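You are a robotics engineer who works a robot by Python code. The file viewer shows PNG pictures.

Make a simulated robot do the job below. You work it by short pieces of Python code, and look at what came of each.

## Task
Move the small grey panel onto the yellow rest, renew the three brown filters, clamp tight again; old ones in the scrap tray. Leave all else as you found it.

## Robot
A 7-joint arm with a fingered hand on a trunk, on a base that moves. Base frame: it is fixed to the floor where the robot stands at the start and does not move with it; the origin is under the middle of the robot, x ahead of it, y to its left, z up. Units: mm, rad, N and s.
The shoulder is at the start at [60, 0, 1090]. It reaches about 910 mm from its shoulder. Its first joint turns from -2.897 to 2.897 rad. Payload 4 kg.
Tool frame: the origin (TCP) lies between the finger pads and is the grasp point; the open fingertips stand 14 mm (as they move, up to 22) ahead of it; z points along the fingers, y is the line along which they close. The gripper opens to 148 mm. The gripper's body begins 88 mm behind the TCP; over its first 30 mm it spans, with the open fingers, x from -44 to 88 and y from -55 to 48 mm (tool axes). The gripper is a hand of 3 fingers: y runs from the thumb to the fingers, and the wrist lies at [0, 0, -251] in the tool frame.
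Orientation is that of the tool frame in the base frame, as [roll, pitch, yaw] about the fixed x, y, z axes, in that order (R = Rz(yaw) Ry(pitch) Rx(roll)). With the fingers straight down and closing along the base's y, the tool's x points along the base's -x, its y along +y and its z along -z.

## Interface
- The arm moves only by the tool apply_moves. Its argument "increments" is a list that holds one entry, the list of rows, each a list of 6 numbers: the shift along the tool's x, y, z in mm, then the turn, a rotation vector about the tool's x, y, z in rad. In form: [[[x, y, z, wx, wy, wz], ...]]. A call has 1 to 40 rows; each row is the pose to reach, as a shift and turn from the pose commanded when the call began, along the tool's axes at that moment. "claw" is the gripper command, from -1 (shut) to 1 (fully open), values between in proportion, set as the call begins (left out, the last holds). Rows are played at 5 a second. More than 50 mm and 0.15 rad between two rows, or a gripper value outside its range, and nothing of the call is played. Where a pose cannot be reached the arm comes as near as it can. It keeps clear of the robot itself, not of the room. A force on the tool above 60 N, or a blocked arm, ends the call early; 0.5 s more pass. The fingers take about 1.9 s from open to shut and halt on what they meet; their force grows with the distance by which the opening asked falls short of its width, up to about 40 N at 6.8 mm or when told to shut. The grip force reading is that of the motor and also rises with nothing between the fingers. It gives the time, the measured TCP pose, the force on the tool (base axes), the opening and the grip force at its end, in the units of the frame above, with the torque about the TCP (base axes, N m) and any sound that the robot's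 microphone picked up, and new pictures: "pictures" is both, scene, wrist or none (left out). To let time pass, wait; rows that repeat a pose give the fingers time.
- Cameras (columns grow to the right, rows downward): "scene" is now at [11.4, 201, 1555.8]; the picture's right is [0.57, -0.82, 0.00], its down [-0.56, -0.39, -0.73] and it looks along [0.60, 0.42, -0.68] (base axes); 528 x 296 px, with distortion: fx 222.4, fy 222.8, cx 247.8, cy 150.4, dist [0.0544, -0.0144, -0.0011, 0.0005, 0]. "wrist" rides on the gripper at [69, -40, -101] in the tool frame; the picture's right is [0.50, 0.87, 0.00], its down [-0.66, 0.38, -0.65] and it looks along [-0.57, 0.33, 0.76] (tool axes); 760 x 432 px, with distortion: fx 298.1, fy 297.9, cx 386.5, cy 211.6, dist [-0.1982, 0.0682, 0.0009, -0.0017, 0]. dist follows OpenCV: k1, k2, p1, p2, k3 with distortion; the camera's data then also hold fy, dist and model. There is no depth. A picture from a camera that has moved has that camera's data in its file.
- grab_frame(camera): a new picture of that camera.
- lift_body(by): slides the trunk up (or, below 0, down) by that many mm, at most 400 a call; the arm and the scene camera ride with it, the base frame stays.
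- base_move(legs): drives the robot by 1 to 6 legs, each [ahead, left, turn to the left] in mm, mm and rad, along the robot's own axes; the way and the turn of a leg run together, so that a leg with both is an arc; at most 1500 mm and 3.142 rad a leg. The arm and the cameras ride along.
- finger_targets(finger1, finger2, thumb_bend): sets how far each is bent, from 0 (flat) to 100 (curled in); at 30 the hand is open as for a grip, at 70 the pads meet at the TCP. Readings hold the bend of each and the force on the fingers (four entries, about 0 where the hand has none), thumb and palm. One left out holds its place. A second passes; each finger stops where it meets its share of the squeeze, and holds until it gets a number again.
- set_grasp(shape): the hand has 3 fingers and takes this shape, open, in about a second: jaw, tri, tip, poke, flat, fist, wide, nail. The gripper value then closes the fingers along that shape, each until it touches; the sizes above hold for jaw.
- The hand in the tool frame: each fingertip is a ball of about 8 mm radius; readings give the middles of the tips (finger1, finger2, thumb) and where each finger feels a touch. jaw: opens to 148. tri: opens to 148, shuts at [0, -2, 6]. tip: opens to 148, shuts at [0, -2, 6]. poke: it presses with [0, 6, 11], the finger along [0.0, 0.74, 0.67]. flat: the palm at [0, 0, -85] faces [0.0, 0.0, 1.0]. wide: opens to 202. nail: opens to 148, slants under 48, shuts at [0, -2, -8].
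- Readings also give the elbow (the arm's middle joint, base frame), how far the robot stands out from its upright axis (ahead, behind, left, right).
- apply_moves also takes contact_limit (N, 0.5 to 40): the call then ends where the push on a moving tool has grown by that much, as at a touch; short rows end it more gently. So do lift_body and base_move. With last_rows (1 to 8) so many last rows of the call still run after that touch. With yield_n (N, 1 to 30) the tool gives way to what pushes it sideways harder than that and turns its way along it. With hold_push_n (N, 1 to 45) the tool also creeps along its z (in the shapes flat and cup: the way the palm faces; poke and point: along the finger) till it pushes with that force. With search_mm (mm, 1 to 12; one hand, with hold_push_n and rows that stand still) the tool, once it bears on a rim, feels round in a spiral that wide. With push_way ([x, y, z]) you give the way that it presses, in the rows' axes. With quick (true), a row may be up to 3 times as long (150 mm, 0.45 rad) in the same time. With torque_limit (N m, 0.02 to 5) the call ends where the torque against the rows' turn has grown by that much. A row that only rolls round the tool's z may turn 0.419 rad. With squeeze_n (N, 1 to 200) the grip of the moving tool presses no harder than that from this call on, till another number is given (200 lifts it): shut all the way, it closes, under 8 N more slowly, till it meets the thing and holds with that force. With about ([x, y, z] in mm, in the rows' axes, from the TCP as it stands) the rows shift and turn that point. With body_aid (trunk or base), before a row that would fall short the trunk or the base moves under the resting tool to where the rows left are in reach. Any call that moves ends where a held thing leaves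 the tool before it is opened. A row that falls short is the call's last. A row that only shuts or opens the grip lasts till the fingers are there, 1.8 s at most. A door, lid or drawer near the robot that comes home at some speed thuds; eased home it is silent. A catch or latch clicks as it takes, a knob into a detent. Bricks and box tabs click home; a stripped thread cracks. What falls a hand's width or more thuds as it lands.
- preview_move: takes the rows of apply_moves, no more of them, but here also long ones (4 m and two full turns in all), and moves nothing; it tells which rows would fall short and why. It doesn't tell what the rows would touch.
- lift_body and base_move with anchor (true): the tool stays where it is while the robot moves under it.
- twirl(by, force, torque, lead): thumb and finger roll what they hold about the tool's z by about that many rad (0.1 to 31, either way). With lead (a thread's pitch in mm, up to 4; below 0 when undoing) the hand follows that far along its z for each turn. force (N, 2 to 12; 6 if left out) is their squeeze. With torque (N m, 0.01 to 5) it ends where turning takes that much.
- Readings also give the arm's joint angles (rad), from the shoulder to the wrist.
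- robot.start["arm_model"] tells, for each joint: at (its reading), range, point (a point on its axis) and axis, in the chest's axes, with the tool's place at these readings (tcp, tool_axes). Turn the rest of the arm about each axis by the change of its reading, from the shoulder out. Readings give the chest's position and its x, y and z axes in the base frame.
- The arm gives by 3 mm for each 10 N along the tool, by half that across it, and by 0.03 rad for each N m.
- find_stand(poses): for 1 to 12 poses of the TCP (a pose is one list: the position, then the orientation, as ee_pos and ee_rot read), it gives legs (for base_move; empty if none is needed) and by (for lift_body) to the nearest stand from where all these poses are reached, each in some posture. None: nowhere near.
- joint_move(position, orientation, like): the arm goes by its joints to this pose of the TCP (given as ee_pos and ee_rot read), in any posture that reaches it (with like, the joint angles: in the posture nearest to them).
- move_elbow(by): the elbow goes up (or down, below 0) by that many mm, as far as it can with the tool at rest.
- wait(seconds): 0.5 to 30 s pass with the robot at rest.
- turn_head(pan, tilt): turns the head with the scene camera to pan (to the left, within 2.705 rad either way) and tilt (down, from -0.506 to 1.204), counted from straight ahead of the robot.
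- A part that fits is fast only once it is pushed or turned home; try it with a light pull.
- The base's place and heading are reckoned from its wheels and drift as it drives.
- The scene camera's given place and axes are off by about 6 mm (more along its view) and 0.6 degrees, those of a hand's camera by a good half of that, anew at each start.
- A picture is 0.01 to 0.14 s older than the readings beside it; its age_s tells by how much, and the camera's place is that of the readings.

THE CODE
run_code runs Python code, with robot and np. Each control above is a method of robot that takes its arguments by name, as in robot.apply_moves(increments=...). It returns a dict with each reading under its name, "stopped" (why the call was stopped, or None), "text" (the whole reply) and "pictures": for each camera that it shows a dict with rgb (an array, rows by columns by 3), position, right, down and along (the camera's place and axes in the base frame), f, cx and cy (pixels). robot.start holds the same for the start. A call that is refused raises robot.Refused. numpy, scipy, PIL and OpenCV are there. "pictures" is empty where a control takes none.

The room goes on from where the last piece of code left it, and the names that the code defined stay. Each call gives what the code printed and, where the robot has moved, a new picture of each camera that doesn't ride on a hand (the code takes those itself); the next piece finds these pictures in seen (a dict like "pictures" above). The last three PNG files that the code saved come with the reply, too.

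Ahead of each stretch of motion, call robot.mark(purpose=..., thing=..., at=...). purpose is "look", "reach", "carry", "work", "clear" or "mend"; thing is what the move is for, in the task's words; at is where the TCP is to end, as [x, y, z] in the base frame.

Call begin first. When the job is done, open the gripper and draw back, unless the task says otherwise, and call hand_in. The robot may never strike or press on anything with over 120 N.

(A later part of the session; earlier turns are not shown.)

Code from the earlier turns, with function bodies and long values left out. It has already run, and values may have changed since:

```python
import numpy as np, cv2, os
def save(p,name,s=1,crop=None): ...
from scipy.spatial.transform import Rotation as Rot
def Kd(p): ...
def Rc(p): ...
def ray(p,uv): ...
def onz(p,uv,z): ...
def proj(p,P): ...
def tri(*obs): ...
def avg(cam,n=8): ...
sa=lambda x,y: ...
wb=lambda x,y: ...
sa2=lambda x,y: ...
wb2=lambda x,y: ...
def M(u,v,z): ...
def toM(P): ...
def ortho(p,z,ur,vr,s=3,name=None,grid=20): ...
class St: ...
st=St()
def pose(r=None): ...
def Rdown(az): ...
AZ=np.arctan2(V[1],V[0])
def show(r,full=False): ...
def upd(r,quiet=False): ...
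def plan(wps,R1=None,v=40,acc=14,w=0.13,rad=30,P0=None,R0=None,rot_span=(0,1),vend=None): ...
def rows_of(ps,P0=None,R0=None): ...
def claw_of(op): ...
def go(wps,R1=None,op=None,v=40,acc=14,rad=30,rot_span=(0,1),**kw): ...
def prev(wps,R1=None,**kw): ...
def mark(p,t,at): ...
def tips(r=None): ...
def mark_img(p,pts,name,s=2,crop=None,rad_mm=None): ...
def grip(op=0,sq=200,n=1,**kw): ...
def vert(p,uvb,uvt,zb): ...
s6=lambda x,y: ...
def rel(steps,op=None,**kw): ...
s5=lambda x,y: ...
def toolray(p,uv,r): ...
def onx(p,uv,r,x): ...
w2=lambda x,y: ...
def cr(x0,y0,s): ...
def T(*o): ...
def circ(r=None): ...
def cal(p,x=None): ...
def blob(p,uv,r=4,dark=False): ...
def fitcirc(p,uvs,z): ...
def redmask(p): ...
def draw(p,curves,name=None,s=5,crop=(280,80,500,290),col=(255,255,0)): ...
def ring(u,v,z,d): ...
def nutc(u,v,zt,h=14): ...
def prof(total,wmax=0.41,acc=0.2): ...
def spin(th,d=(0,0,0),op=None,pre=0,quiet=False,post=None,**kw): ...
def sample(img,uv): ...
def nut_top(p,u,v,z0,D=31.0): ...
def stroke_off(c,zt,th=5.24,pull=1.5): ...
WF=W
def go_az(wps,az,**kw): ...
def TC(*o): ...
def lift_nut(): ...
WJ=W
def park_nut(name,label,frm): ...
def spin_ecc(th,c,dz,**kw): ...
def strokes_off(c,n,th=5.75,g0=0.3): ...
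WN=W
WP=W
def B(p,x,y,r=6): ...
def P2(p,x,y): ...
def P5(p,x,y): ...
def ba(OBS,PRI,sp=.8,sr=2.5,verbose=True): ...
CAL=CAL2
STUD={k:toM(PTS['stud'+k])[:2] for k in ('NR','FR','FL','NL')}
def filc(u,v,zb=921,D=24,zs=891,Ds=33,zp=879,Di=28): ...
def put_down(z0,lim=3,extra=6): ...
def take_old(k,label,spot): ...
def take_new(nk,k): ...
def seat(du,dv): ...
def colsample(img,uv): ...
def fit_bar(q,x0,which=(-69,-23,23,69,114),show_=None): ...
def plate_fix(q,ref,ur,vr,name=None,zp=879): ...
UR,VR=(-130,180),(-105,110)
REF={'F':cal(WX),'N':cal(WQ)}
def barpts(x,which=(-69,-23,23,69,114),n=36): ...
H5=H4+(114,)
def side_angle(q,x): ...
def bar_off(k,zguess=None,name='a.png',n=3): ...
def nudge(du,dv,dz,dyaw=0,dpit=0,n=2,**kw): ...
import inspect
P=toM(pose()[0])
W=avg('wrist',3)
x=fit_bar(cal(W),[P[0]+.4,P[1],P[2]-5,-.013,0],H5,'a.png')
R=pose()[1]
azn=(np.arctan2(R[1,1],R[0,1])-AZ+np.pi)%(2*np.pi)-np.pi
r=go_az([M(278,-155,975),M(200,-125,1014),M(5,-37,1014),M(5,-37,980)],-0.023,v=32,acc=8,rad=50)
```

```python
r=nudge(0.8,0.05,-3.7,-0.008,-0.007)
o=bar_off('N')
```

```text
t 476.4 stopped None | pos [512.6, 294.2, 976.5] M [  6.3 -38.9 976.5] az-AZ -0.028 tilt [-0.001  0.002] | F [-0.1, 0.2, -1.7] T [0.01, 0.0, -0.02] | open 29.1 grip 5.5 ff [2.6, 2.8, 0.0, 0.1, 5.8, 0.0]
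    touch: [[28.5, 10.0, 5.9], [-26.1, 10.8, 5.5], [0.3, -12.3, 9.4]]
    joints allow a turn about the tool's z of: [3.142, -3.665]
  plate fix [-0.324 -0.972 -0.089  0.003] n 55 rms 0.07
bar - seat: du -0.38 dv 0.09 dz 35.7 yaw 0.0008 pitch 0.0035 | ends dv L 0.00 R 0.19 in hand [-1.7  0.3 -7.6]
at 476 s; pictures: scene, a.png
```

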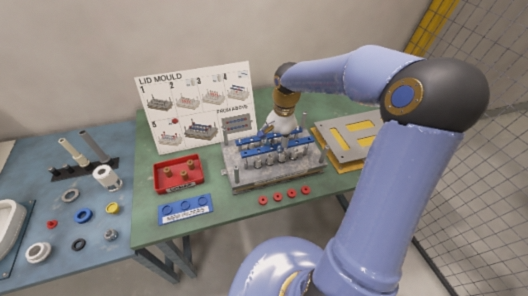

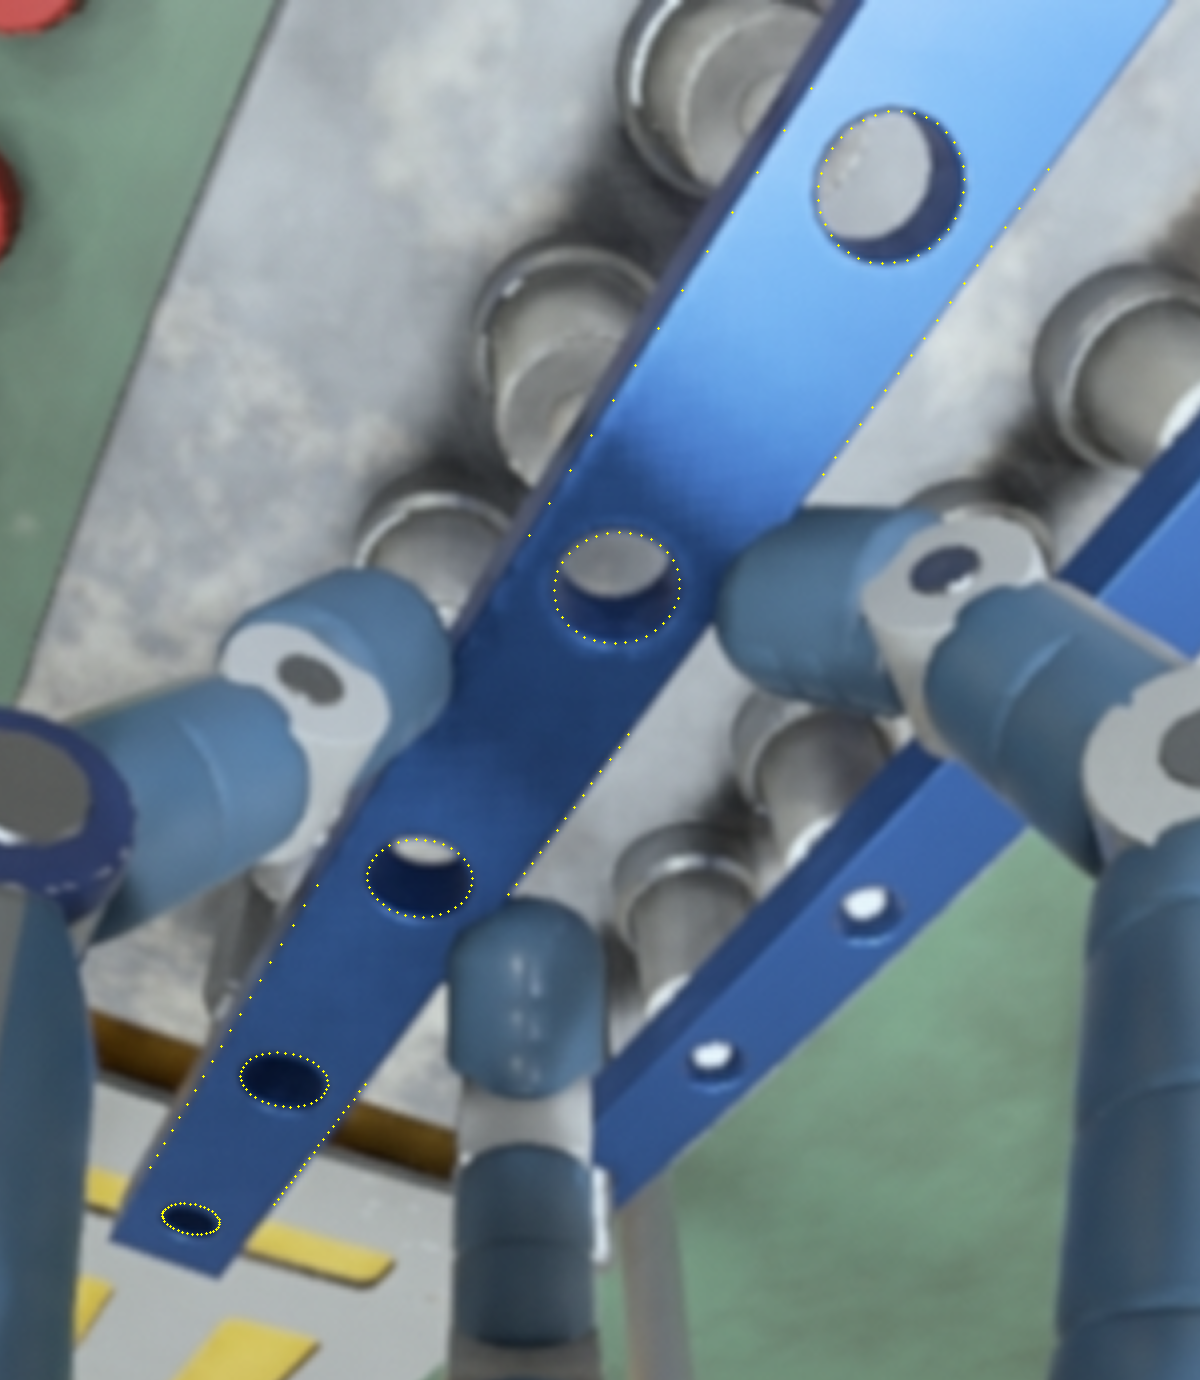

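```python
r=rel([(0.3,0,-3),(0.3,0,-6),(0.3,0,-9),(0.3,0,-12)],contact_limit=3)
o=bar_off('N')
```

```text
t 477.6 stopped None | pos [513.1, 297.4, 962.2] M [  3.3 -37.6 962.2] az-AZ -0.028 tilt [-0.001  0.002] | F [0.1, -0.5, -2.1] T [-0.01, -0.01, 0.0] | open 29.1 grip 5.8 ff [2.6, 2.9, 0.0, 0.1, 5.9, 0.0]
    touch: [[28.5, 10.5, 6.7], [-26.7, 10.8, 6.4], [0.2, -11.9, 9.2]]
    joints allow a turn about the tool's z of: [3.142, -3.665]
  plate fix [-0.36  -0.031 -1.03   0.002] n 68 rms 0.07
bar - seat: du -0.28 dv -0.15 dz 22.3 yaw -0.0015 pitch -0.0001 | ends dv L 0.02 R -0.32 in hand [ 1.4 -1.3 -6.8]
at 478 s; pictures: scene, a.png
```

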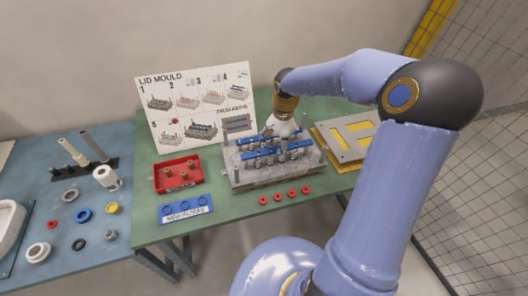

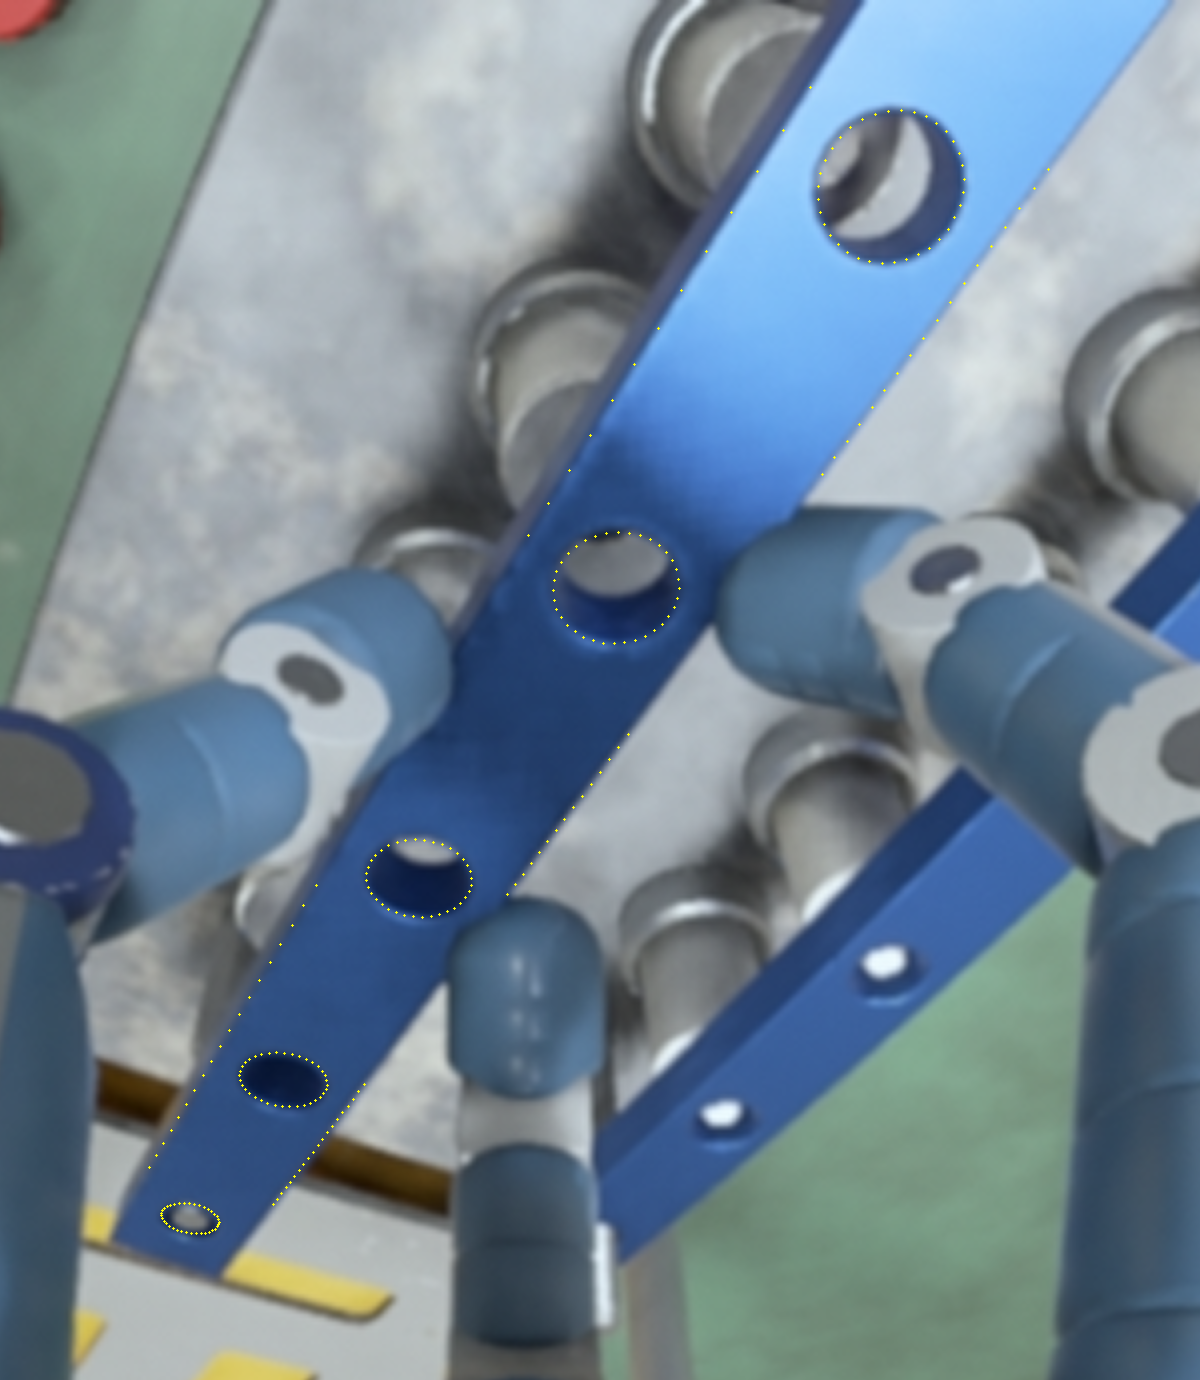

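```python
r=rel([(0.2,0.1,-z) for z in (4,8,12,15,18,20,22,23.5,25)],contact_limit=4)
o=bar_off('N'); save(o[5],'b.png',1.5)
```

```text
t 480.2 stopped stopped in row 9: the force on the tool changed by as much as was asked; the commanded pose now lies on the row's line, as far along as the tool got | pos [511.9, 294.3, 942.2] M [  6.  -39.6 942.2] az-AZ -0.028 tilt [-0.001  0.002] | F [-0.4, 0.3, -0.7] T [0.0, 0.04, 0.02] | open 29.0 grip 6.2 ff [3.1, 2.9, 0.0, 0.0, 6.1, 0.1]
    touch: [[29.0, 10.2, 7.6], [-27.2, 11.2, 6.0], [-0.3, -12.7, 9.0]]
    joints allow a turn about the tool's z of: [4.014, -3.665]
    stopped in row 9: the force on the tool changed by as much as was asked; the commanded pose now lies on the row's line, as far along as the tool got
  plate fix [-0.963  0.141 -0.362  0.002] n 77 rms 0.11
bar - seat: du 0.69 dv -0.47 dz 0.9 yaw -0.0020 pitch -0.0010 | ends dv L -0.24 R -0.71 in hand [-0.4  0.4 -8.2]
at 480 s; pictures: scene, a.png, b.png
```

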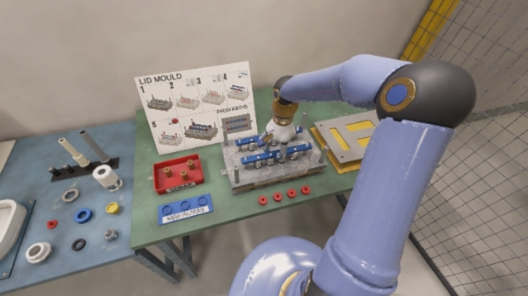

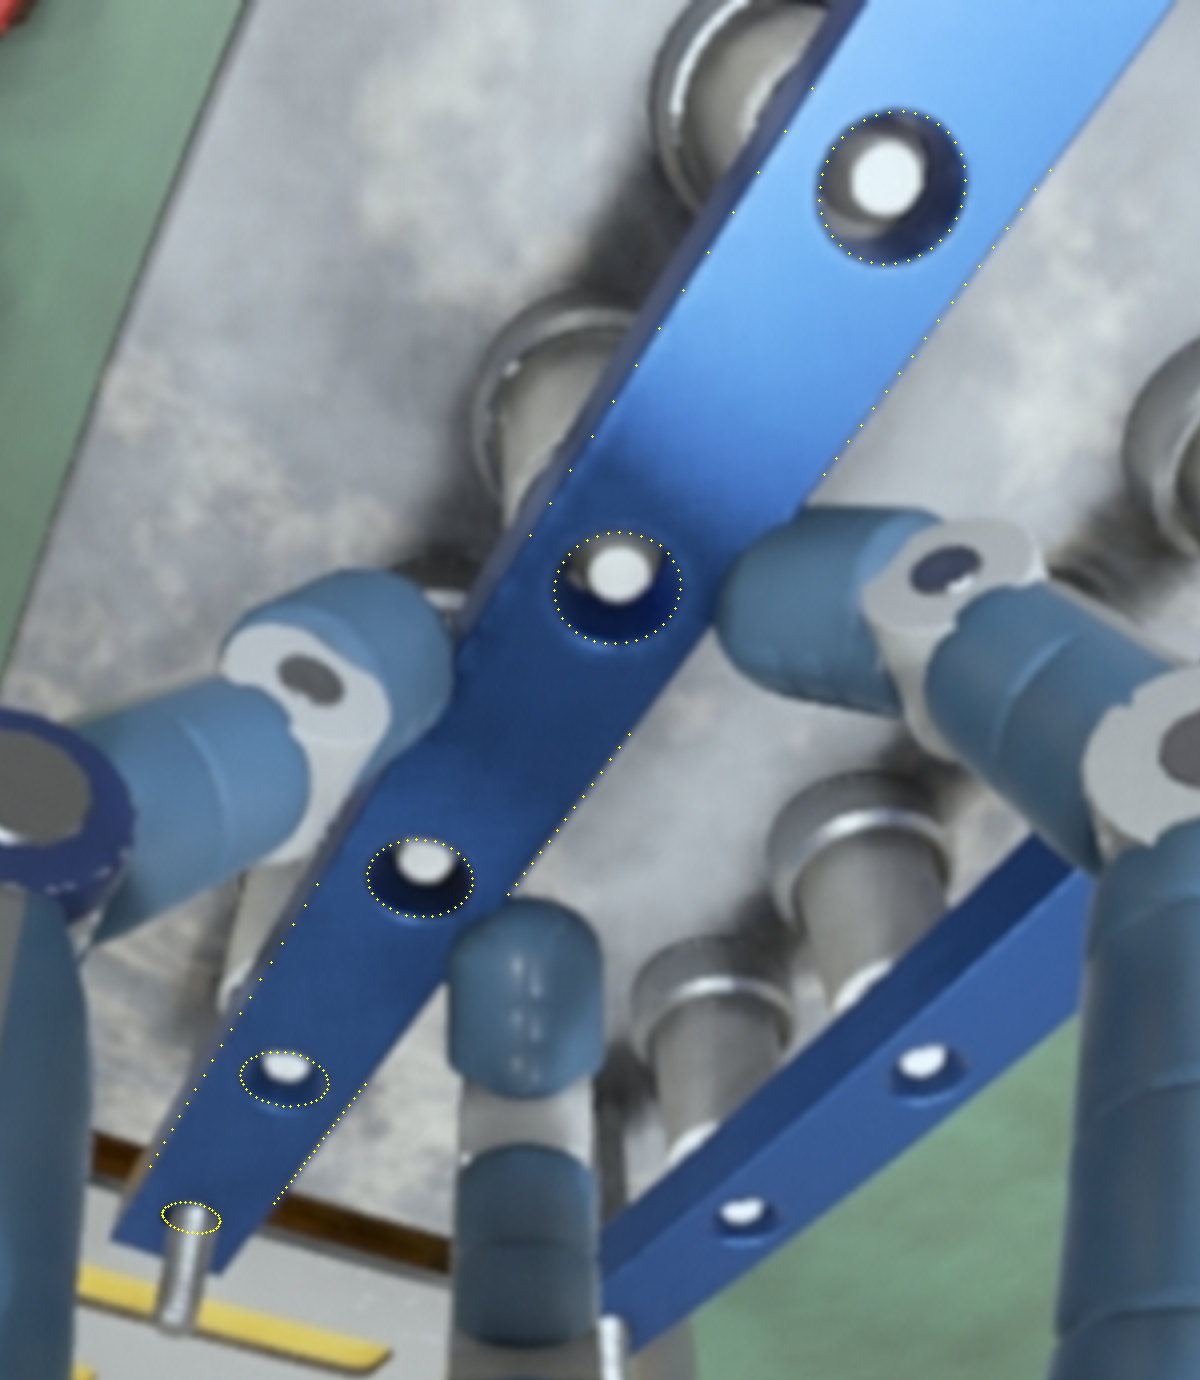

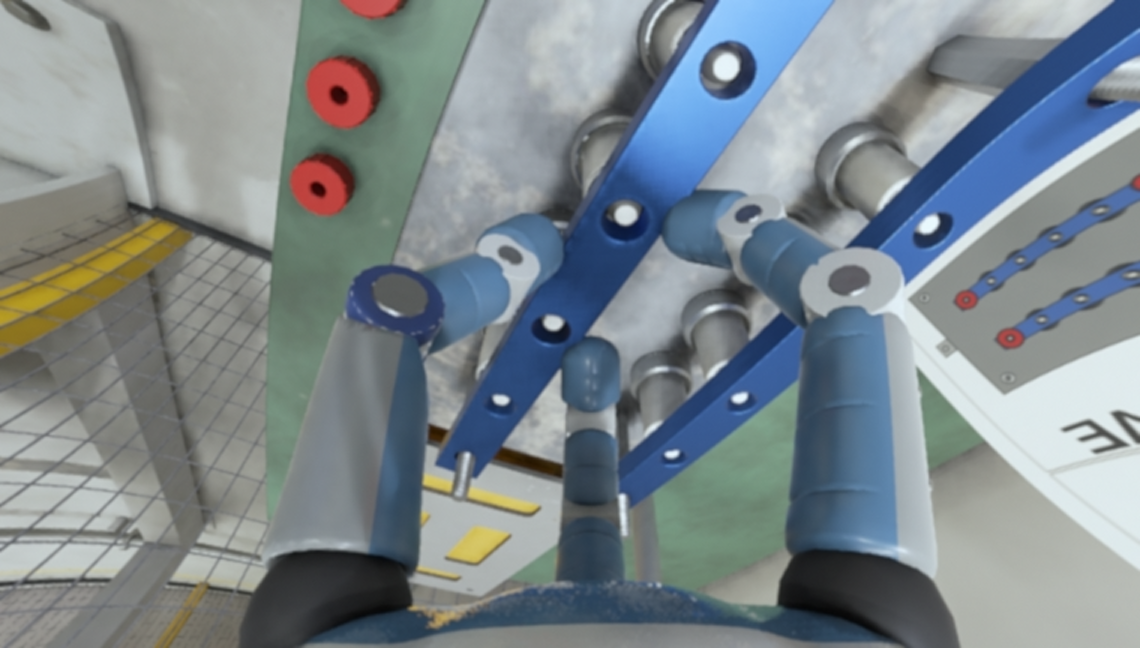

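```python
mark('clear','near clamp bar',M(5,-39,942))
r=upd(robot.apply_moves(increments=[[[0,0,0,0,0,0]]],claw=claw_of(80)))
st.bo=np.array([-.4,.4,-8.5]); o=bar_off('N'); WNB=o[5]
save(REF['N'],'b.png',1.5); save(o[5],'c.png',1.5)
```

```text
t 480.9 stopped None | pos [512.1, 294.4, 942.0] M [  6.  -39.3 942. ] az-AZ -0.028 tilt [-0.001  0.002] | F [0.5, -0.1, -0.2] T [0.04, 0.0, 0.03] | open 28.5 grip 0.0 ff [0.4, 0.3, 0.0, 0.0, 0.2, 0.1]
    mean force: [0.28, 0.1, 0.34]
    touch: [[28.6, 9.6, 6.6], [-28.0, 10.8, 7.0], -]
    joints allow a turn about the tool's z of: [4.014, -3.665]
  plate fix [-0.934  0.135 -0.528  0.002] n 79 rms 0.12
bar - seat: du 0.87 dv 0.02 dz 0.0 yaw -0.0034 pitch 0.0003 | ends dv L 0.41 R -0.37 in hand [-0.2  0.6 -8.8]
at 481 s; pictures: scene, a.png, b.png, c.png
```

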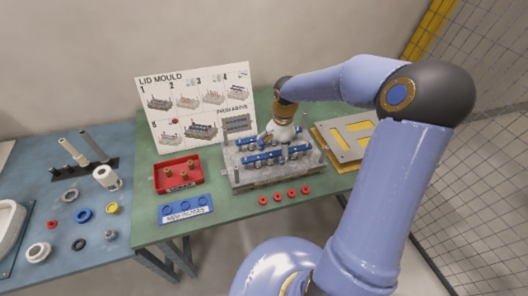

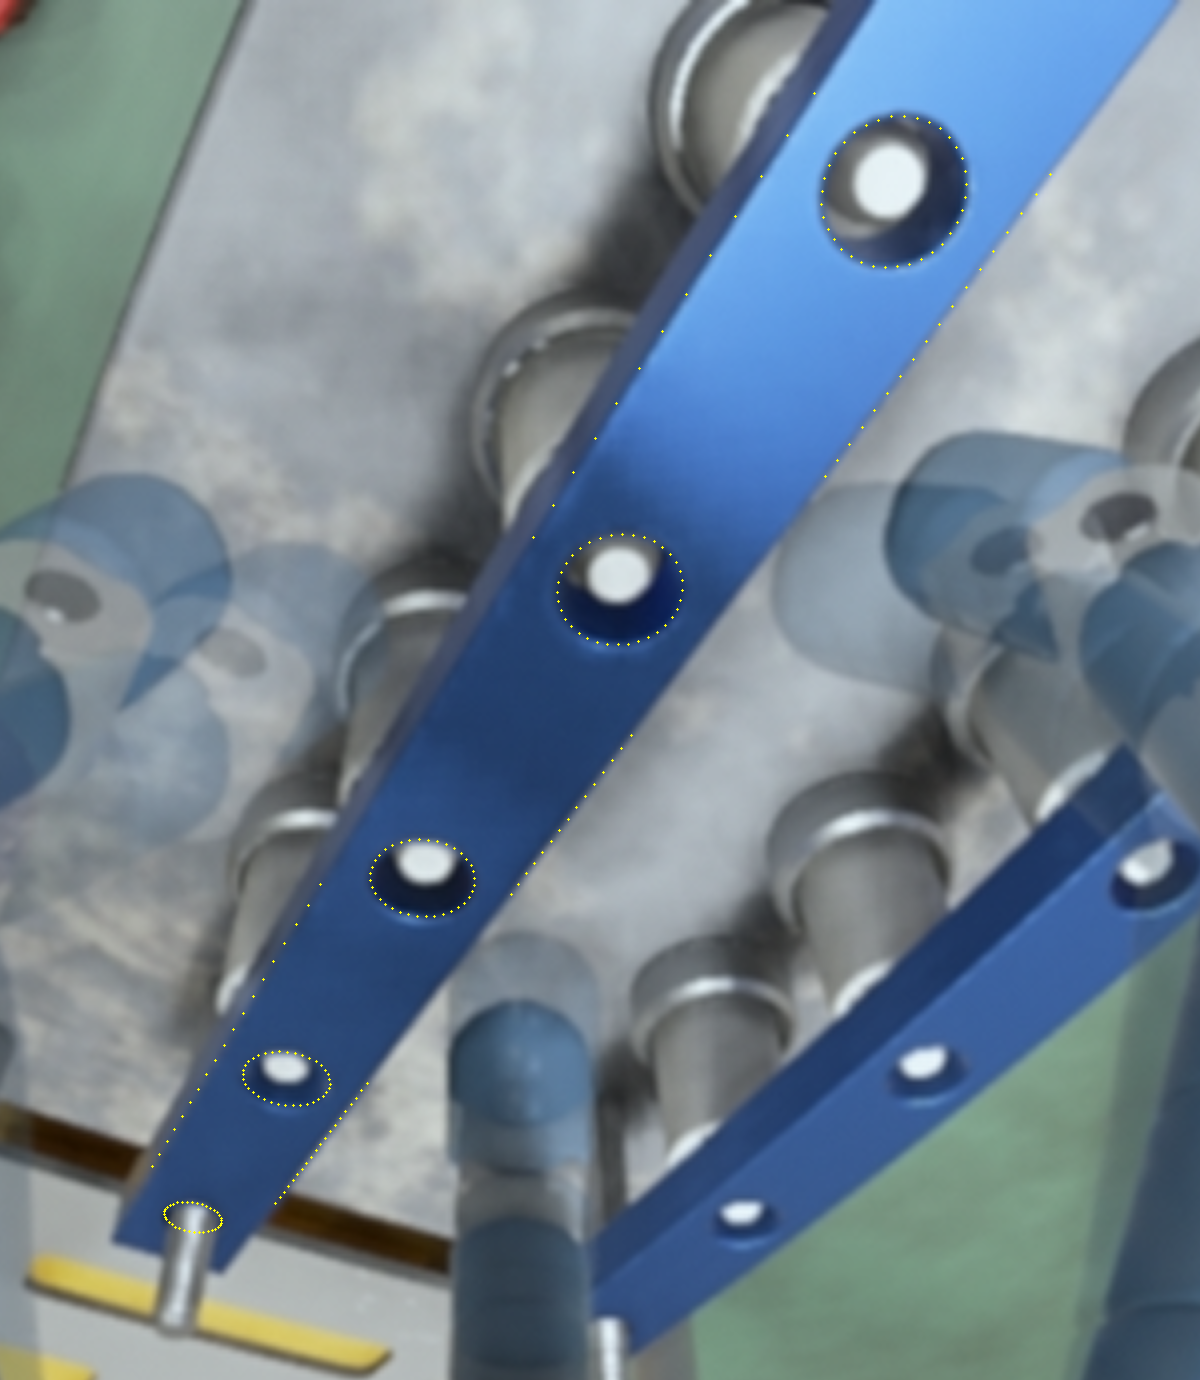

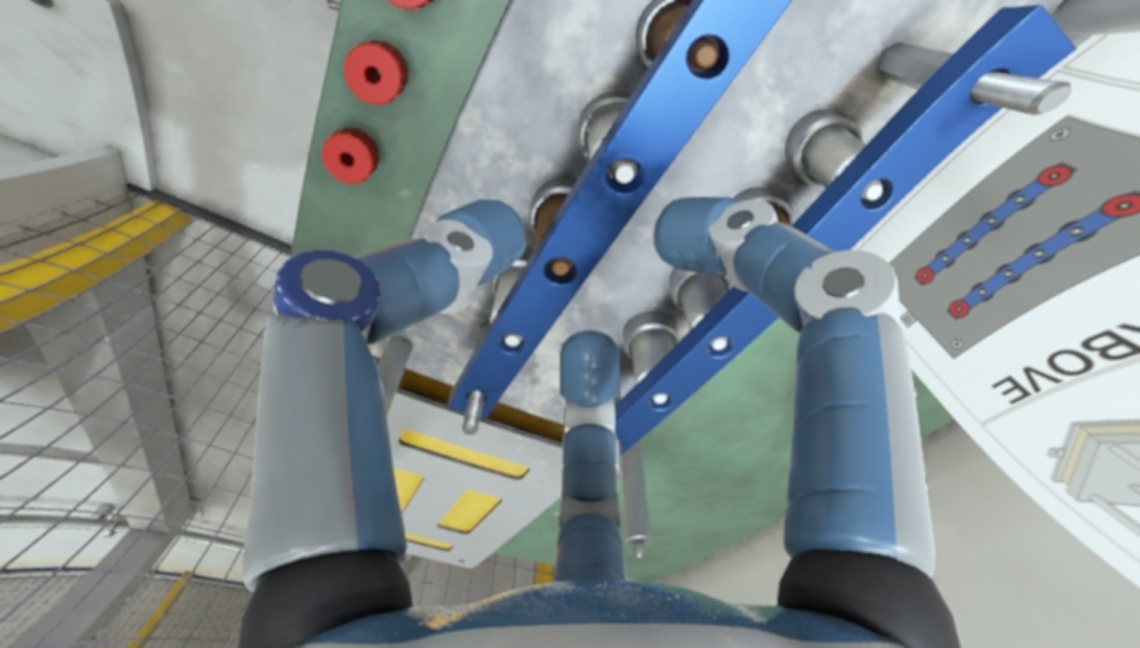

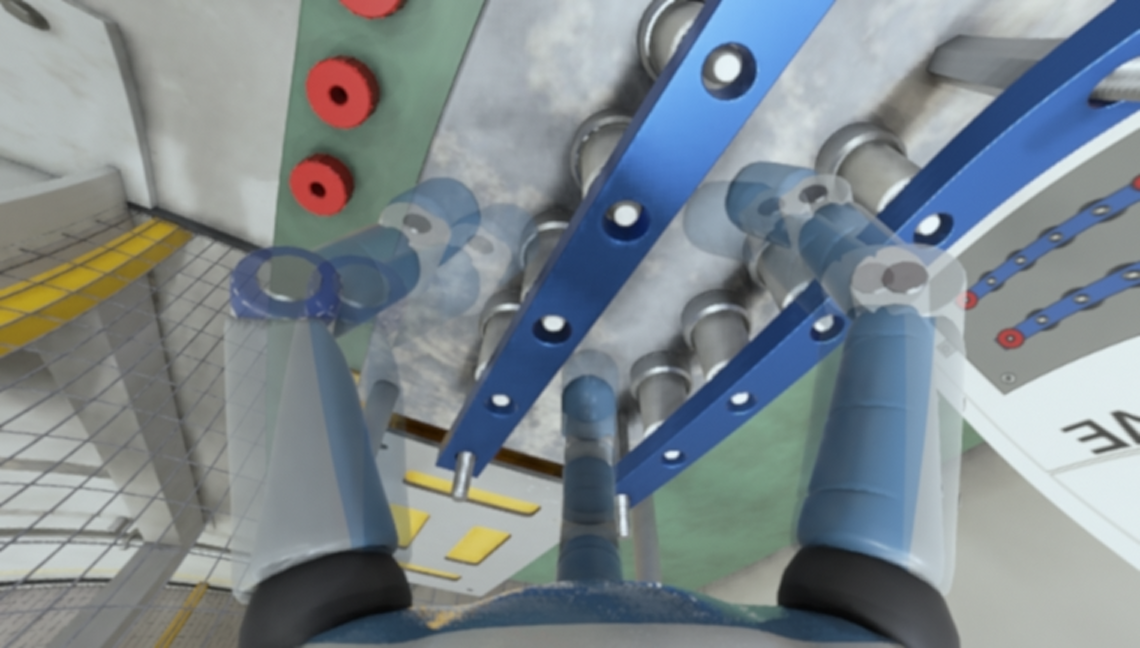

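```python
def azof(l):
    R=Rot.from_euler('xyz',l['ee_rot']).as_matrix(); return (np.arctan2(R[1,1],R[0,1])-AZ+np.pi)%(2*np.pi)-np.pi
print(st.log[0].keys())
for l in st.log:
    if 60<l['t']<335:
        print(l['t'],toM(np.array(l['ee_pos'])),'az %.2f'%azof(l),'j7 %.2f'%l['joint angles'][-1],'op',l['opening'],'ff',[l['finger forces'][i] for i in (0,1,4)],'F',l['contact_force'],'Tz',l['wrist_torque'][2], (l['stopped'] or '')[:30])
```

```text
dict_keys(['stopped', 'text', 't', 'ee_pos', 'ee_rot', 'contact_force', 'wrist_torque', 'opening', 'grip_force', 'shape', 'bend', 'finger forces', 'fingertips', 'joint angles', 'elbow', "joints allow a turn about the tool's z of", 'trunk travel left (down, up)', 'robot x, y, heading', 'stands out', 'chest position', 'chest axes', 'head pan, tilt'])
62.7 [119.7 -38.9 955.1] az 2.62 j7 -2.71 op 32.2 ff [0.0, 0.0, 0.1] F [0.0, -0.2, 0.3] Tz -0.03 
123.5 [119.9 -40.1 958.5] az 2.63 j7 -2.68 op 34.8 ff [0.0, 0.0, 0.1] F [0.2, -0.4, -0.4] Tz 0.01 
126.9 [118.3 -40.9 955.7] az -2.62 j7 1.98 op 39.1 ff [0.1, 0.1, 0.1] F [0.4, 0.3, 0.6] Tz 0.02 
131.1 [119.4 -40.1 956.2] az 2.63 j7 -2.68 op 23.8 ff [8.9, 8.3, 9.6] F [1.8, -0.5, -4.0] Tz -0.03 
135.3 [119.1 -38.9 955.2] az -2.62 j7 1.99 op 39.6 ff [0.1, 0.1, 0.0] F [0.0, 0.4, -0.4] Tz -0.02 
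139.8 [120.1 -40.2 956.8] az 2.63 j7 -2.68 op 25.2 ff [10.0, 8.3, 9.6] F [0.9, -0.4, -0.8] Tz 0.02 
141.4 [120.5 -38.6 980.3] az 2.63 j7 -2.70 op 25.2 ff [10.5, 8.3, 9.1] F [-0.2, -0.2, 0.3] Tz 0.03 
147.5 [  82.2 -158.1  863.3] az 0.00 j7 -0.25 op 23.8 ff [10.8, 7.4, 9.3] F [-0.4, 0.3, 0.1] Tz -0.02 
149.5 [  81.7 -156.6  836.1] az 0.00 j7 -0.22 op 23.8 ff [10.9, 7.5, 9.3] F [-1.1, 0.1, 0.4] Tz 0.0 
150.5 [  81.7 -156.4  835.8] az 0.00 j7 -0.22 op 24.1 ff [11.2, 7.4, 9.9] F [-0.4, 0.1, 1.0] Tz 0.0 stopped in row 2: the force on
152.2 [  81.7 -156.3  835.6] az 0.00 j7 -0.22 op 44.1 ff [0.0, 0.2, 0.0] F [0.1, -0.6, 0.0] Tz 0.0 
158.7 [119.9  43.7 953.1] az -3.05 j7 2.62 op 46.3 ff [0.0, 0.0, 0.1] F [0.2, -0.7, 0.6] Tz 0.0 
161.1 [119.4  43.5 951.9] az -3.05 j7 2.61 op 26.2 ff [12.5, 13.2, 12.5] F [0.0, 2.2, -0.6] Tz -0.01 
161.6 [119.8  43.6 951.9] az -2.99 j7 2.56 op 26.6 ff [16.1, 18.7, 15.6] F [-0.8, 2.5, 1.0] Tz -0.06 
162.3 [120.1  43.3 952.3] az -2.94 j7 2.50 op 26.6 ff [15.4, 19.9, 15.5] F [-1.8, 1.3, 0.6] Tz -0.1 
163.7 [119.6  43.5 952.6] az -2.88 j7 2.46 op 26.5 ff [17.8, 20.4, 14.1] F [-2.0, 0.2, -2.4] Tz -0.25 
164.3 [119.4  43.8 952.6] az -2.82 j7 2.40 op 26.5 ff [19.9, 19.6, 14.3] F [-3.5, 1.1, -3.1] Tz -0.18 
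165.1 [118.5  43.8 952.6] az -2.60 j7 2.21 op 26.3 ff [19.9, 17.3, 15.7] F [-2.2, 3.2, -3.1] Tz -0.16 
168.4 [119.5  45.  954. ] az 2.71 j7 -2.58 op 26.0 ff [11.0, 11.6, 8.5] F [0.0, 3.3, -0.2] Tz -0.01 
172.7 [119.6  43.2 953.9] az -3.04 j7 2.61 op 40.9 ff [0.1, 0.0, 0.1] F [-0.7, 0.2, -0.7] Tz -0.02 
177.1 [120.5  45.  953.5] az 2.71 j7 -2.58 op 27.6 ff [8.5, 9.5, 6.5] F [1.4, 3.4, -1.5] Tz -0.02 
180.9 [119.9  43.9 954.1] az -3.05 j7 2.61 op 38.7 ff [0.0, 0.0, 0.0] F [0.6, 0.5, -0.2] Tz 0.0 
185.8 [118.9  44.  955.9] az 2.71 j7 -2.58 op 24.9 ff [9.7, 9.7, 9.9] F [1.9, 3.1, -1.8] Tz -0.03 
189.6 [121.2  43.9 955.6] az -3.04 j7 2.60 op 39.8 ff [0.0, 0.0, 0.0] F [-0.3, 0.1, 0.1] Tz 0.04 
194.4 [120.   45.5 957.5] az 2.71 j7 -2.58 op 25.2 ff [9.9, 9.7, 7.6] F [-0.3, 1.7, -1.6] Tz -0.05 
198.1 [120.3  45.  957.1] az -3.05 j7 2.62 op 38.2 ff [0.1, 0.0, 0.1] F [-0.2, 0.3, 0.7] Tz -0.01 
202.6 [120.1  42.8 958.2] az 2.71 j7 -2.59 op 25.5 ff [8.7, 8.7, 10.7] F [3.8, -0.5, -0.5] Tz 0.0 
204.1 [119.6  44.1 980.6] az 2.71 j7 -2.60 op 25.7 ff [6.8, 7.0, 6.6] F [0.5, -0.5, -0.5] Tz 0.01 
209.9 [  27.1 -156.8  849.8] az 0.00 j7 0.18 op 24.3 ff [6.2, 7.4, 5.8] F [-0.4, 0.2, 0.1] Tz -0.04 
211.4 [  27.5 -155.7  837.4] az 0.00 j7 0.21 op 25.3 ff [7.6, 8.3, 6.7] F [-1.0, -0.7, 0.1] Tz -0.02 stopped in row 5: the force on
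212.7 [  27.5 -155.7  837.5] az 0.00 j7 0.21 op 43.8 ff [0.0, 0.1, 0.0] F [0.8, -0.9, 0.5] Tz -0.03 
218.1 [-106.6   44.1  991.7] az -2.75 j7 2.94 op 47.3 ff [0.0, 0.0, 0.0] F [0.4, -0.2, -0.2] Tz 0.01 
219.4 [-108.8   48.   952.1] az -2.75 j7 2.90 op 47.3 ff [0.1, 0.1, 0.0] F [-1.1, -0.8, 0.1] Tz 0.0 
221.0 [-109.1   48.2  951.9] az -2.75 j7 2.90 op 26.9 ff [12.4, 12.5, 11.7] F [-0.3, -0.5, 0.1] Tz -0.01 
225.0 [-108.3   48.6  953.9] az 3.01 j7 -2.30 op 25.9 ff [13.0, 13.4, 12.0] F [-0.5, 5.3, -4.1] Tz -0.01 
229.6 [-104.5   44.1  953.9] az -2.75 j7 2.89 op 40.2 ff [0.0, 0.1, 0.1] F [0.3, 0.4, -0.7] Tz -0.02 
234.0 [-106.6   44.4  956.2] az 3.00 j7 -2.30 op 25.2 ff [8.5, 9.2, 9.1] F [-2.8, 2.7, -0.6] Tz -0.03 
237.8 [-105.2   46.4  955.4] az -2.75 j7 2.89 op 39.9 ff [0.0, 0.0, 0.0] F [0.8, 0.4, -0.7] Tz -0.01 
242.2 [-106.4   45.9  956.6] az 3.00 j7 -2.30 op 25.1 ff [8.8, 10.1, 9.1] F [-4.2, 0.4, -0.6] Tz -0.01 
246.9 [-106.4   45.8  956.7] az -2.75 j7 2.89 op 39.8 ff [0.0, 0.0, 0.0] F [0.1, -0.2, -0.9] Tz 0.01 
251.4 [-107.1   46.4  959.2] az 3.00 j7 -2.30 op 23.7 ff [8.4, 10.1, 11.3] F [-1.2, 2.8, -1.8] Tz -0.02 
255.6 [-106.6   47.3  958.7] az -2.75 j7 2.89 op 38.5 ff [0.1, 0.1, 0.0] F [0.4, 0.3, -0.2] Tz 0.04 
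260.1 [-106.7   45.5  958.9] az 3.00 j7 -2.30 op 22.4 ff [7.5, 9.9, 11.1] F [0.4, -0.4, 0.6] Tz 0.0 
261.5 [-107.1   44.8  980.9] az 3.00 j7 -2.31 op 22.3 ff [6.4, 8.0, 9.4] F [-0.8, -0.3, -1.2] Tz -0.04 
268.2 [ -26.9 -154.9  851.1] az 0.00 j7 0.53 op 22.1 ff [5.9, 8.0, 9.6] F [0.9, 0.3, 0.1] Tz -0.01 
269.6 [ -26.4 -155.1  839.9] az 0.00 j7 0.56 op 22.6 ff [6.9, 9.4, 10.4] F [0.7, 0.2, 1.9] Tz 0.0 stopped in row 4: the force on
270.9 [ -26.5 -155.2  839.6] az 0.00 j7 0.56 op 45.0 ff [0.1, 0.1, 0.0] F [-0.1, 0.1, -0.4] Tz 0.01 
276.7 [-106.6  -38.7  953.6] az -2.75 j7 3.00 op 48.4 ff [0.0, 0.2, 0.0] F [0.3, -0.7, 0.0] Tz 0.03 
278.2 [-106.4  -38.5  953.5] az -2.74 j7 3.00 op 25.9 ff [5.2, 5.6, 6.2] F [0.5, 0.4, -0.1] Tz -0.01 
282.1 [-107.9  -39.4  953.1] az 3.00 j7 -2.09 op 25.1 ff [13.9, 13.7, 14.8] F [-1.8, -3.3, 0.2] Tz -0.01 
285.9 [-110.9  -37.5  953.6] az -2.75 j7 2.96 op 41.9 ff [0.0, 0.0, 0.0] F [-0.7, -0.6, -0.1] Tz -0.01 
290.9 [-110.6  -37.8  955.7] az 3.01 j7 -2.11 op 27.6 ff [9.2, 8.4, 8.6] F [0.9, 3.3, 0.6] Tz -0.04 
294.7 [-108.   -37.   954.1] az -2.75 j7 2.94 op 41.1 ff [0.0, 0.0, 0.0] F [-0.5, 0.0, 0.1] Tz -0.01 
299.5 [-109.9  -37.   954.4] az 3.00 j7 -2.11 op 27.6 ff [7.4, 6.6, 5.3] F [-1.3, 0.3, 0.1] Tz -0.01 
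303.4 [-109.7  -37.1  954.6] az -2.76 j7 2.96 op 40.6 ff [0.1, 0.0, 0.0] F [-0.2, -1.2, 0.1] Tz 0.0 
308.3 [-109.6  -36.4  957. ] az 3.00 j7 -2.12 op 26.2 ff [8.9, 8.9, 6.9] F [-1.3, 3.0, -2.0] Tz -0.02 
312.0 [-108.6  -39.5  957.3] az -2.75 j7 2.94 op 41.2 ff [0.1, 0.0, 0.0] F [-0.1, -0.8, 0.7] Tz -0.02 
316.9 [-107.4  -39.1  959.2] az 3.00 j7 -2.12 op 27.1 ff [9.0, 9.3, 8.5] F [2.1, -0.9, -0.4] Tz 0.02 
318.5 [-107.3  -39.   980.2] az 3.00 j7 -2.14 op 25.6 ff [8.9, 9.7, 6.4] F [0.8, 0.4, -1.4] Tz -0.06 
325.3 [ -80.  -154.8  848.8] az 0.00 j7 0.71 op 27.7 ff [9.1, 10.8, 6.4] F [-0.2, 0.4, 0.6] Tz 0.01 
326.9 [ -80.3 -153.6  836.9] az 0.00 j7 0.75 op 28.6 ff [9.4, 11.4, 6.6] F [0.6, 0.2, 0.9] Tz 0.0 stopped in row 5: the force on
328.1 [ -80.3 -153.7  836.6] az 0.00 j7 0.75 op 43.2 ff [0.0, 0.1, 0.0] F [-0.6, 0.1, 0.0] Tz -0.04 
330.6 [  3.1 -41.  976.3] az 0.00 j7 0.23 op 44.0 ff [0.0, 0.1, 0.0] F [0.5, -0.4, 0.6] Tz 0.02 
332.5 [  6.8 -38.  936.6] az -0.01 j7 0.29 op 83.5 ff [0.1, 0.1, 0.0] F [-0.1, -0.4, 0.4] Tz 0.02 
333.8 [  6.8 -37.8 936.6] az -0.01 j7 0.30 op 39.9 ff [0.2, 0.3, 0.0] F [1.1, 0.0, 0.2] Tz -0.01 
334.8 [  6.7 -38.  936.4] az -0.01 j7 0.30 op 29.0 ff [2.1, 2.7, 4.8] F [0.4, -1.0, -0.1] Tz 0.01
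at 481 s; pictures: none, as the robot has not moved
```

```python
names=[k for k,v in globals().items() if isinstance(v,dict) and 'rgb' in v]
for k in names:
    v=globals()[k]; print(k,v['rgb'].shape[:2],toM(np.array(v['position'])),np.round(v['along'],2))
S=avg('scene',12); save(S,'a.png',8,(125,55,265,160))
```

```text
p (296, 528) [ -40.2 -546.6 1555.8] [ 0.6   0.42 -0.68]
S0 (296, 528) [ -40.2 -546.6 1555.8] [ 0.6   0.42 -0.68]
W0 (432, 760) [ 125.5 -366.8 1271.9] [ 0.56  0.33 -0.76]
W1 (432, 760) [ -70.2  -28.4 1137. ] [ 0.47 -0.46 -0.76]
W2 (432, 760) [ -65.   -22.8 1063.7] [ 0.47 -0.46 -0.75]
W3 (432, 760) [ -64.1  -22.  1069.8] [ 0.47 -0.46 -0.75]
W4 (432, 760) [ -64.1  -21.7 1121.3] [ 0.47 -0.45 -0.76]
S4 (296, 528) [ -40.3 -545.7 1555.7] [ 0.6   0.42 -0.68]
W5 (432, 760) [350.6 -25.  991.4] [ 0.46 -0.46 -0.76]
S5 (296, 528) [ -39.6 -545.5 1555.8] [ 0.6   0.42 -0.68]
W6 (432, 760) [351.9 -25.4 972.2] [ 0.46 -0.46 -0.76]
S6 (296, 528) [ -40.1 -546.7 1555.8] [ 0.6   0.42 -0.68]
W7 (432, 760) [ 278.5  -98.9 1140.5] [ 0.18 -0.63 -0.76]
S7 (296, 528) [ -40.  -546.5 1555.8] [ 0.6   0.42 -0.68]
W8 (432, 760) [  39.1  -18.7 1141. ] [ 0.18 -0.63 -0.76]
S8 (296, 528) [-227.9 -476.1 1543.4] [ 0.62  0.   -0.78]
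W9 (432, 760) [  37.6  -38.7 1093. ] [ 0.18 -0.63 -0.75]
WA (432, 760) [  37.6  -37.7 1053.9] [ 0.18 -0.62 -0.76]
WB (432, 760) [  37.7  -37.9 1053.6] [ 0.18 -0.62 -0.76]
WC (432, 760) [ 197.3  -39.4 1056. ] [-0.18  0.62 -0.76]
WD (432, 760) [ 198.4  -38.9 1060.5] [-0.19  0.62 -0.76]
W (432, 760) [ 212.4 -195.   957.6] [ 0.46 -0.46 -0.76]
WE (432, 760) [ 197.9  -38.5 1058.3] [-0.19  0.62 -0.76]
WF (432, 760) [ 199.4  -37.4 1082.7] [-0.19  0.62 -0.76]
WG (432, 760) [  11.6 -198.3  965.4] [ 0.47 -0.46 -0.76]
q (432, 760) [ -61.9  -77.3 1074.3] [ 0.47 -0.47 -0.75]
WH (432, 760) [  11.9 -197.   936.7] [ 0.47 -0.46 -0.76]
WI (432, 760) [ 184.1   88.7 1054.3] [-0.51  0.42 -0.75]
W0_ (432, 760) [ 184.8   90.4 1052.1] [-0.51  0.41 -0.75]
WJ (432, 760) [ 199.    50.4 1081.2] [-0.23  0.61 -0.76]
WK (432, 760) [ -43.1 -195.5  939.6] [ 0.47 -0.45 -0.76]
WL (432, 760) [ -58.5  107.4 1092.6] [-0.6   0.25 -0.76]
WM (432, 760) [ -61.3  110.9 1054.7] [-0.6   0.24 -0.76]
WN (432, 760) [ -34.4   74.4 1082.2] [-0.4   0.52 -0.76]
WO (432, 760) [ -59.7   23.4 1053.6] [-0.61  0.24 -0.76]
WP (432, 760) [ -33.5   -8.2 1081.9] [-0.4   0.52 -0.76]
WQ (432, 760) [ -65.   -80.8 1077.8] [ 0.47 -0.45 -0.76]
WR (432, 760) [ -63.5  -76.4 1038. ] [ 0.47 -0.46 -0.76]
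WS (432, 760) [ -63.5  -76.5 1037.7] [ 0.47 -0.46 -0.76]
WT (432, 760) [ -62.8  -76.  1074.5] [ 0.47 -0.46 -0.76]
WU (432, 760) [ 215.4 -196.1  938.5] [ 0.47 -0.46 -0.76]
WV (432, 760) [ 214.  -194.9  937.6] [ 0.47 -0.46 -0.76]
WX (432, 760) [ -63.3    7.7 1065.2] [ 0.46 -0.46 -0.76]
WY (432, 760) [ -63.7    5.7 1039.6] [ 0.47 -0.46 -0.76]
WZ (432, 760) [ -62.9    6.6 1076.5] [ 0.47 -0.46 -0.76]
WVF (432, 760) [ 308.6 -119.8  979.1] [ 0.47 -0.46 -0.76]
S9 (296, 528) [-227.8 -476.1 1543.2] [ 0.62  0.   -0.78]
WAA (432, 760) [ -40.6  -77.  1050.9] [ 0.46 -0.46 -0.76]
WAB (432, 760) [ -40.3  -77.9 1022.4] [ 0.46 -0.46 -0.76]
WAC (432, 760) [ -40.3  -78.  1022.4] [ 0.46 -0.46 -0.76]
WAD (432, 760) [ -40.6  -78.7 1047.2] [ 0.47 -0.46 -0.76]
WAE (432, 760) [-460.     3.  1009.8] [ 0.47 -0.46 -0.75]
WAF (432, 760) [-350.4 -135.3  997.9] [ 0.47 -0.46 -0.76]
WAG (432, 760) [-352.5 -135.2  963.9] [ 0.47 -0.46 -0.76]
WAH (432, 760) [ -43.3  -77.6 1038.8] [ 0.47 -0.46 -0.76]
WAI (432, 760) [ -42.4  -80.  1017.8] [ 0.47 -0.46 -0.76]
WAJ (432, 760) [-135.1  -74.3 1051.7] [ 0.47 -0.46 -0.76]
WAK (432, 760) [-393.4 -154.6  999.2] [ 0.47 -0.46 -0.76]
WAL (432, 760) [-133.2  -81.7 1036.9] [ 0.47 -0.45 -0.76]
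WAM (432, 760) [ -85.2    8.8 1053.4] [ 0.46 -0.46 -0.76]
WAN (432, 760) [-458.8 -166.6  997.8] [ 0.47 -0.46 -0.76]
WAO (432, 760) [ -83.9    9.2 1037. ] [ 0.47 -0.46 -0.76]
WBA (432, 760) [ 307.5 -116.6  995. ] [ 0.46 -0.46 -0.76]
W_ (432, 760) [ -63.5  -76.4 1038. ] [ 0.47 -0.46 -0.76]
WNB (432, 760) [ -63.9  -76.3 1042.9] [ 0.45 -0.47 -0.76]
at 481 s; pictures: a.png
```

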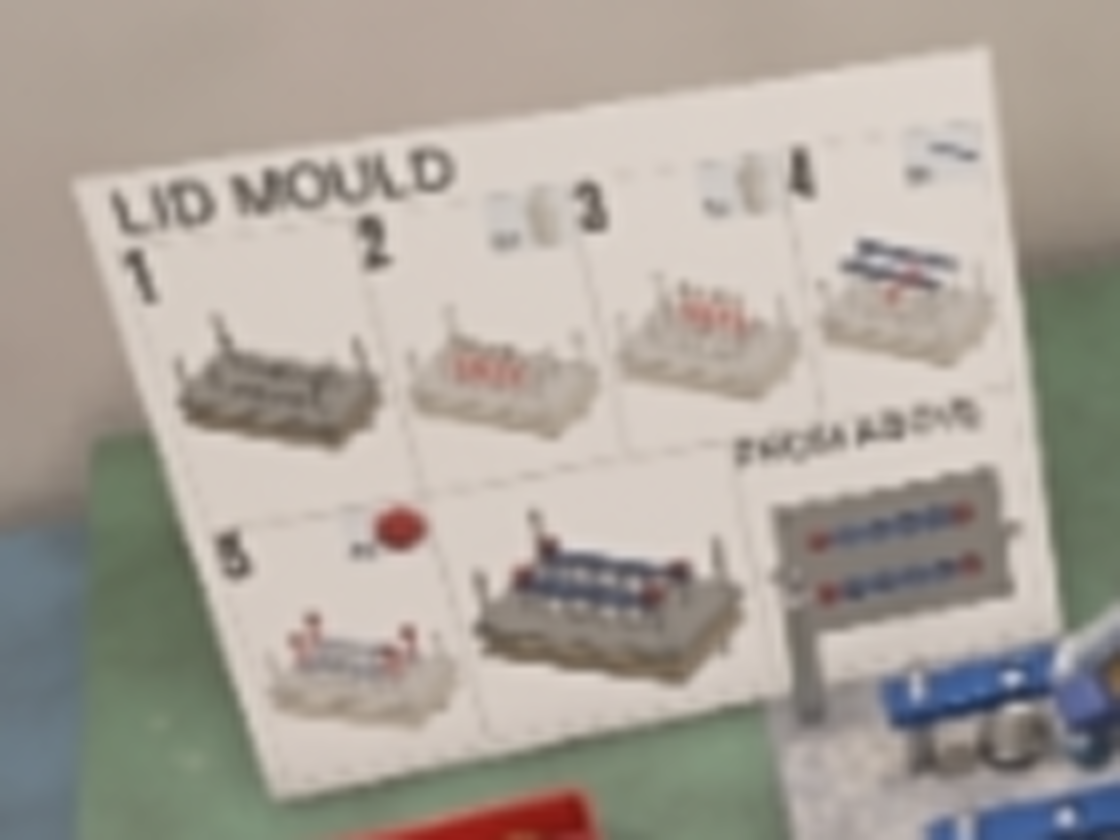

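```python
save(np.vstack([np.hstack([WF['rgb'],WJ['rgb']]),np.hstack([WN['rgb'],WP['rgb']])]),'a.png')
ims=[draw(W_,[ring(*STUD[k],954.7,8),ring(*STUD[k],934.5,8)],None,3) for k,W_ in (('NR',WF),('FR',WJ),('FL',WN),('NL',WP))]
save(np.vstack([np.hstack(ims[:2]),np.hstack(ims[2:])]),'b.png')
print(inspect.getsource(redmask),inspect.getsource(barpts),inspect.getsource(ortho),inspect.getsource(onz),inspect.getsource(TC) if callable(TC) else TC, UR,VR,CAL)
```

```text
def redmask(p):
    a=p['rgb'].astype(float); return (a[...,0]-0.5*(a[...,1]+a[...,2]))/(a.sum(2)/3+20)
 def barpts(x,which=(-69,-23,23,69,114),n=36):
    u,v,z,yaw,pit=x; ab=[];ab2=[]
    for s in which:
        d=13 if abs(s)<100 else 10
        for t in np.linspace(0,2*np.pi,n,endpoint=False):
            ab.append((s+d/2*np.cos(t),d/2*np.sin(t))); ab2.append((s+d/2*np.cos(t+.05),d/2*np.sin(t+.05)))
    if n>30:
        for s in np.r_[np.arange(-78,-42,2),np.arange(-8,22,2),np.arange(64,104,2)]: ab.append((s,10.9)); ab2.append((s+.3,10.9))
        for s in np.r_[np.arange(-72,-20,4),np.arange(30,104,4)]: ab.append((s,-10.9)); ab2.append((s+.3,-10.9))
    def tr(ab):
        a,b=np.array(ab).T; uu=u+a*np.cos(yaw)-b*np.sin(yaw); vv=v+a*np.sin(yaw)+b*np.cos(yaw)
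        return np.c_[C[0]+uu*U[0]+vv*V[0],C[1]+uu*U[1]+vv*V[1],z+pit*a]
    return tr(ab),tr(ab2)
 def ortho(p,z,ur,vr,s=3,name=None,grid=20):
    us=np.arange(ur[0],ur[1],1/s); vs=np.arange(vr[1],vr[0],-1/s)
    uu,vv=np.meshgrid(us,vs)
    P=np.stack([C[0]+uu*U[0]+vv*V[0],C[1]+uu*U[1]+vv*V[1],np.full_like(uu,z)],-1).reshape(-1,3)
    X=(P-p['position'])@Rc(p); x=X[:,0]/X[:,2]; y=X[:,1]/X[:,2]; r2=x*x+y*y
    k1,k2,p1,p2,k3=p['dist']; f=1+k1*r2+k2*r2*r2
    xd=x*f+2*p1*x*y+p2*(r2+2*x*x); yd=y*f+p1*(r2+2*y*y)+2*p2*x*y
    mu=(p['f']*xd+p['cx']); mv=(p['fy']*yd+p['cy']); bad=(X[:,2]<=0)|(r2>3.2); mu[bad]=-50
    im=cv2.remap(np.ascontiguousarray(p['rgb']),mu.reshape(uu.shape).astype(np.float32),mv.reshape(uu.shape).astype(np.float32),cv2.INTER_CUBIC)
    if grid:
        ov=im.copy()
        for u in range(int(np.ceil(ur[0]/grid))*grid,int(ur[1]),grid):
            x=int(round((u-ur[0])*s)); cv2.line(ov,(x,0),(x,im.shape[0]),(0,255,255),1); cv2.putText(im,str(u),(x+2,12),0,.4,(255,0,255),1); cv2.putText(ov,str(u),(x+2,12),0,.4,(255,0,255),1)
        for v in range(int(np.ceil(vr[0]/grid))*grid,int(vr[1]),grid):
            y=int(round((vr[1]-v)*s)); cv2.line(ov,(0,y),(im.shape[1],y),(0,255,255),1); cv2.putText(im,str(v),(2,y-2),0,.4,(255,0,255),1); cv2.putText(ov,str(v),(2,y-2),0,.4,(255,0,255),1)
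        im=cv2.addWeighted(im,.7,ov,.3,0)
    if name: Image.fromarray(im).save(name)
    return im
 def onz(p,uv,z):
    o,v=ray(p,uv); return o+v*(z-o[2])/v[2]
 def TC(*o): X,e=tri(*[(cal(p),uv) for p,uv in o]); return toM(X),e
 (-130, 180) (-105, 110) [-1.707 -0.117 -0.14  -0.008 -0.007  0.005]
at 481 s; pictures: a.png, b.png
```

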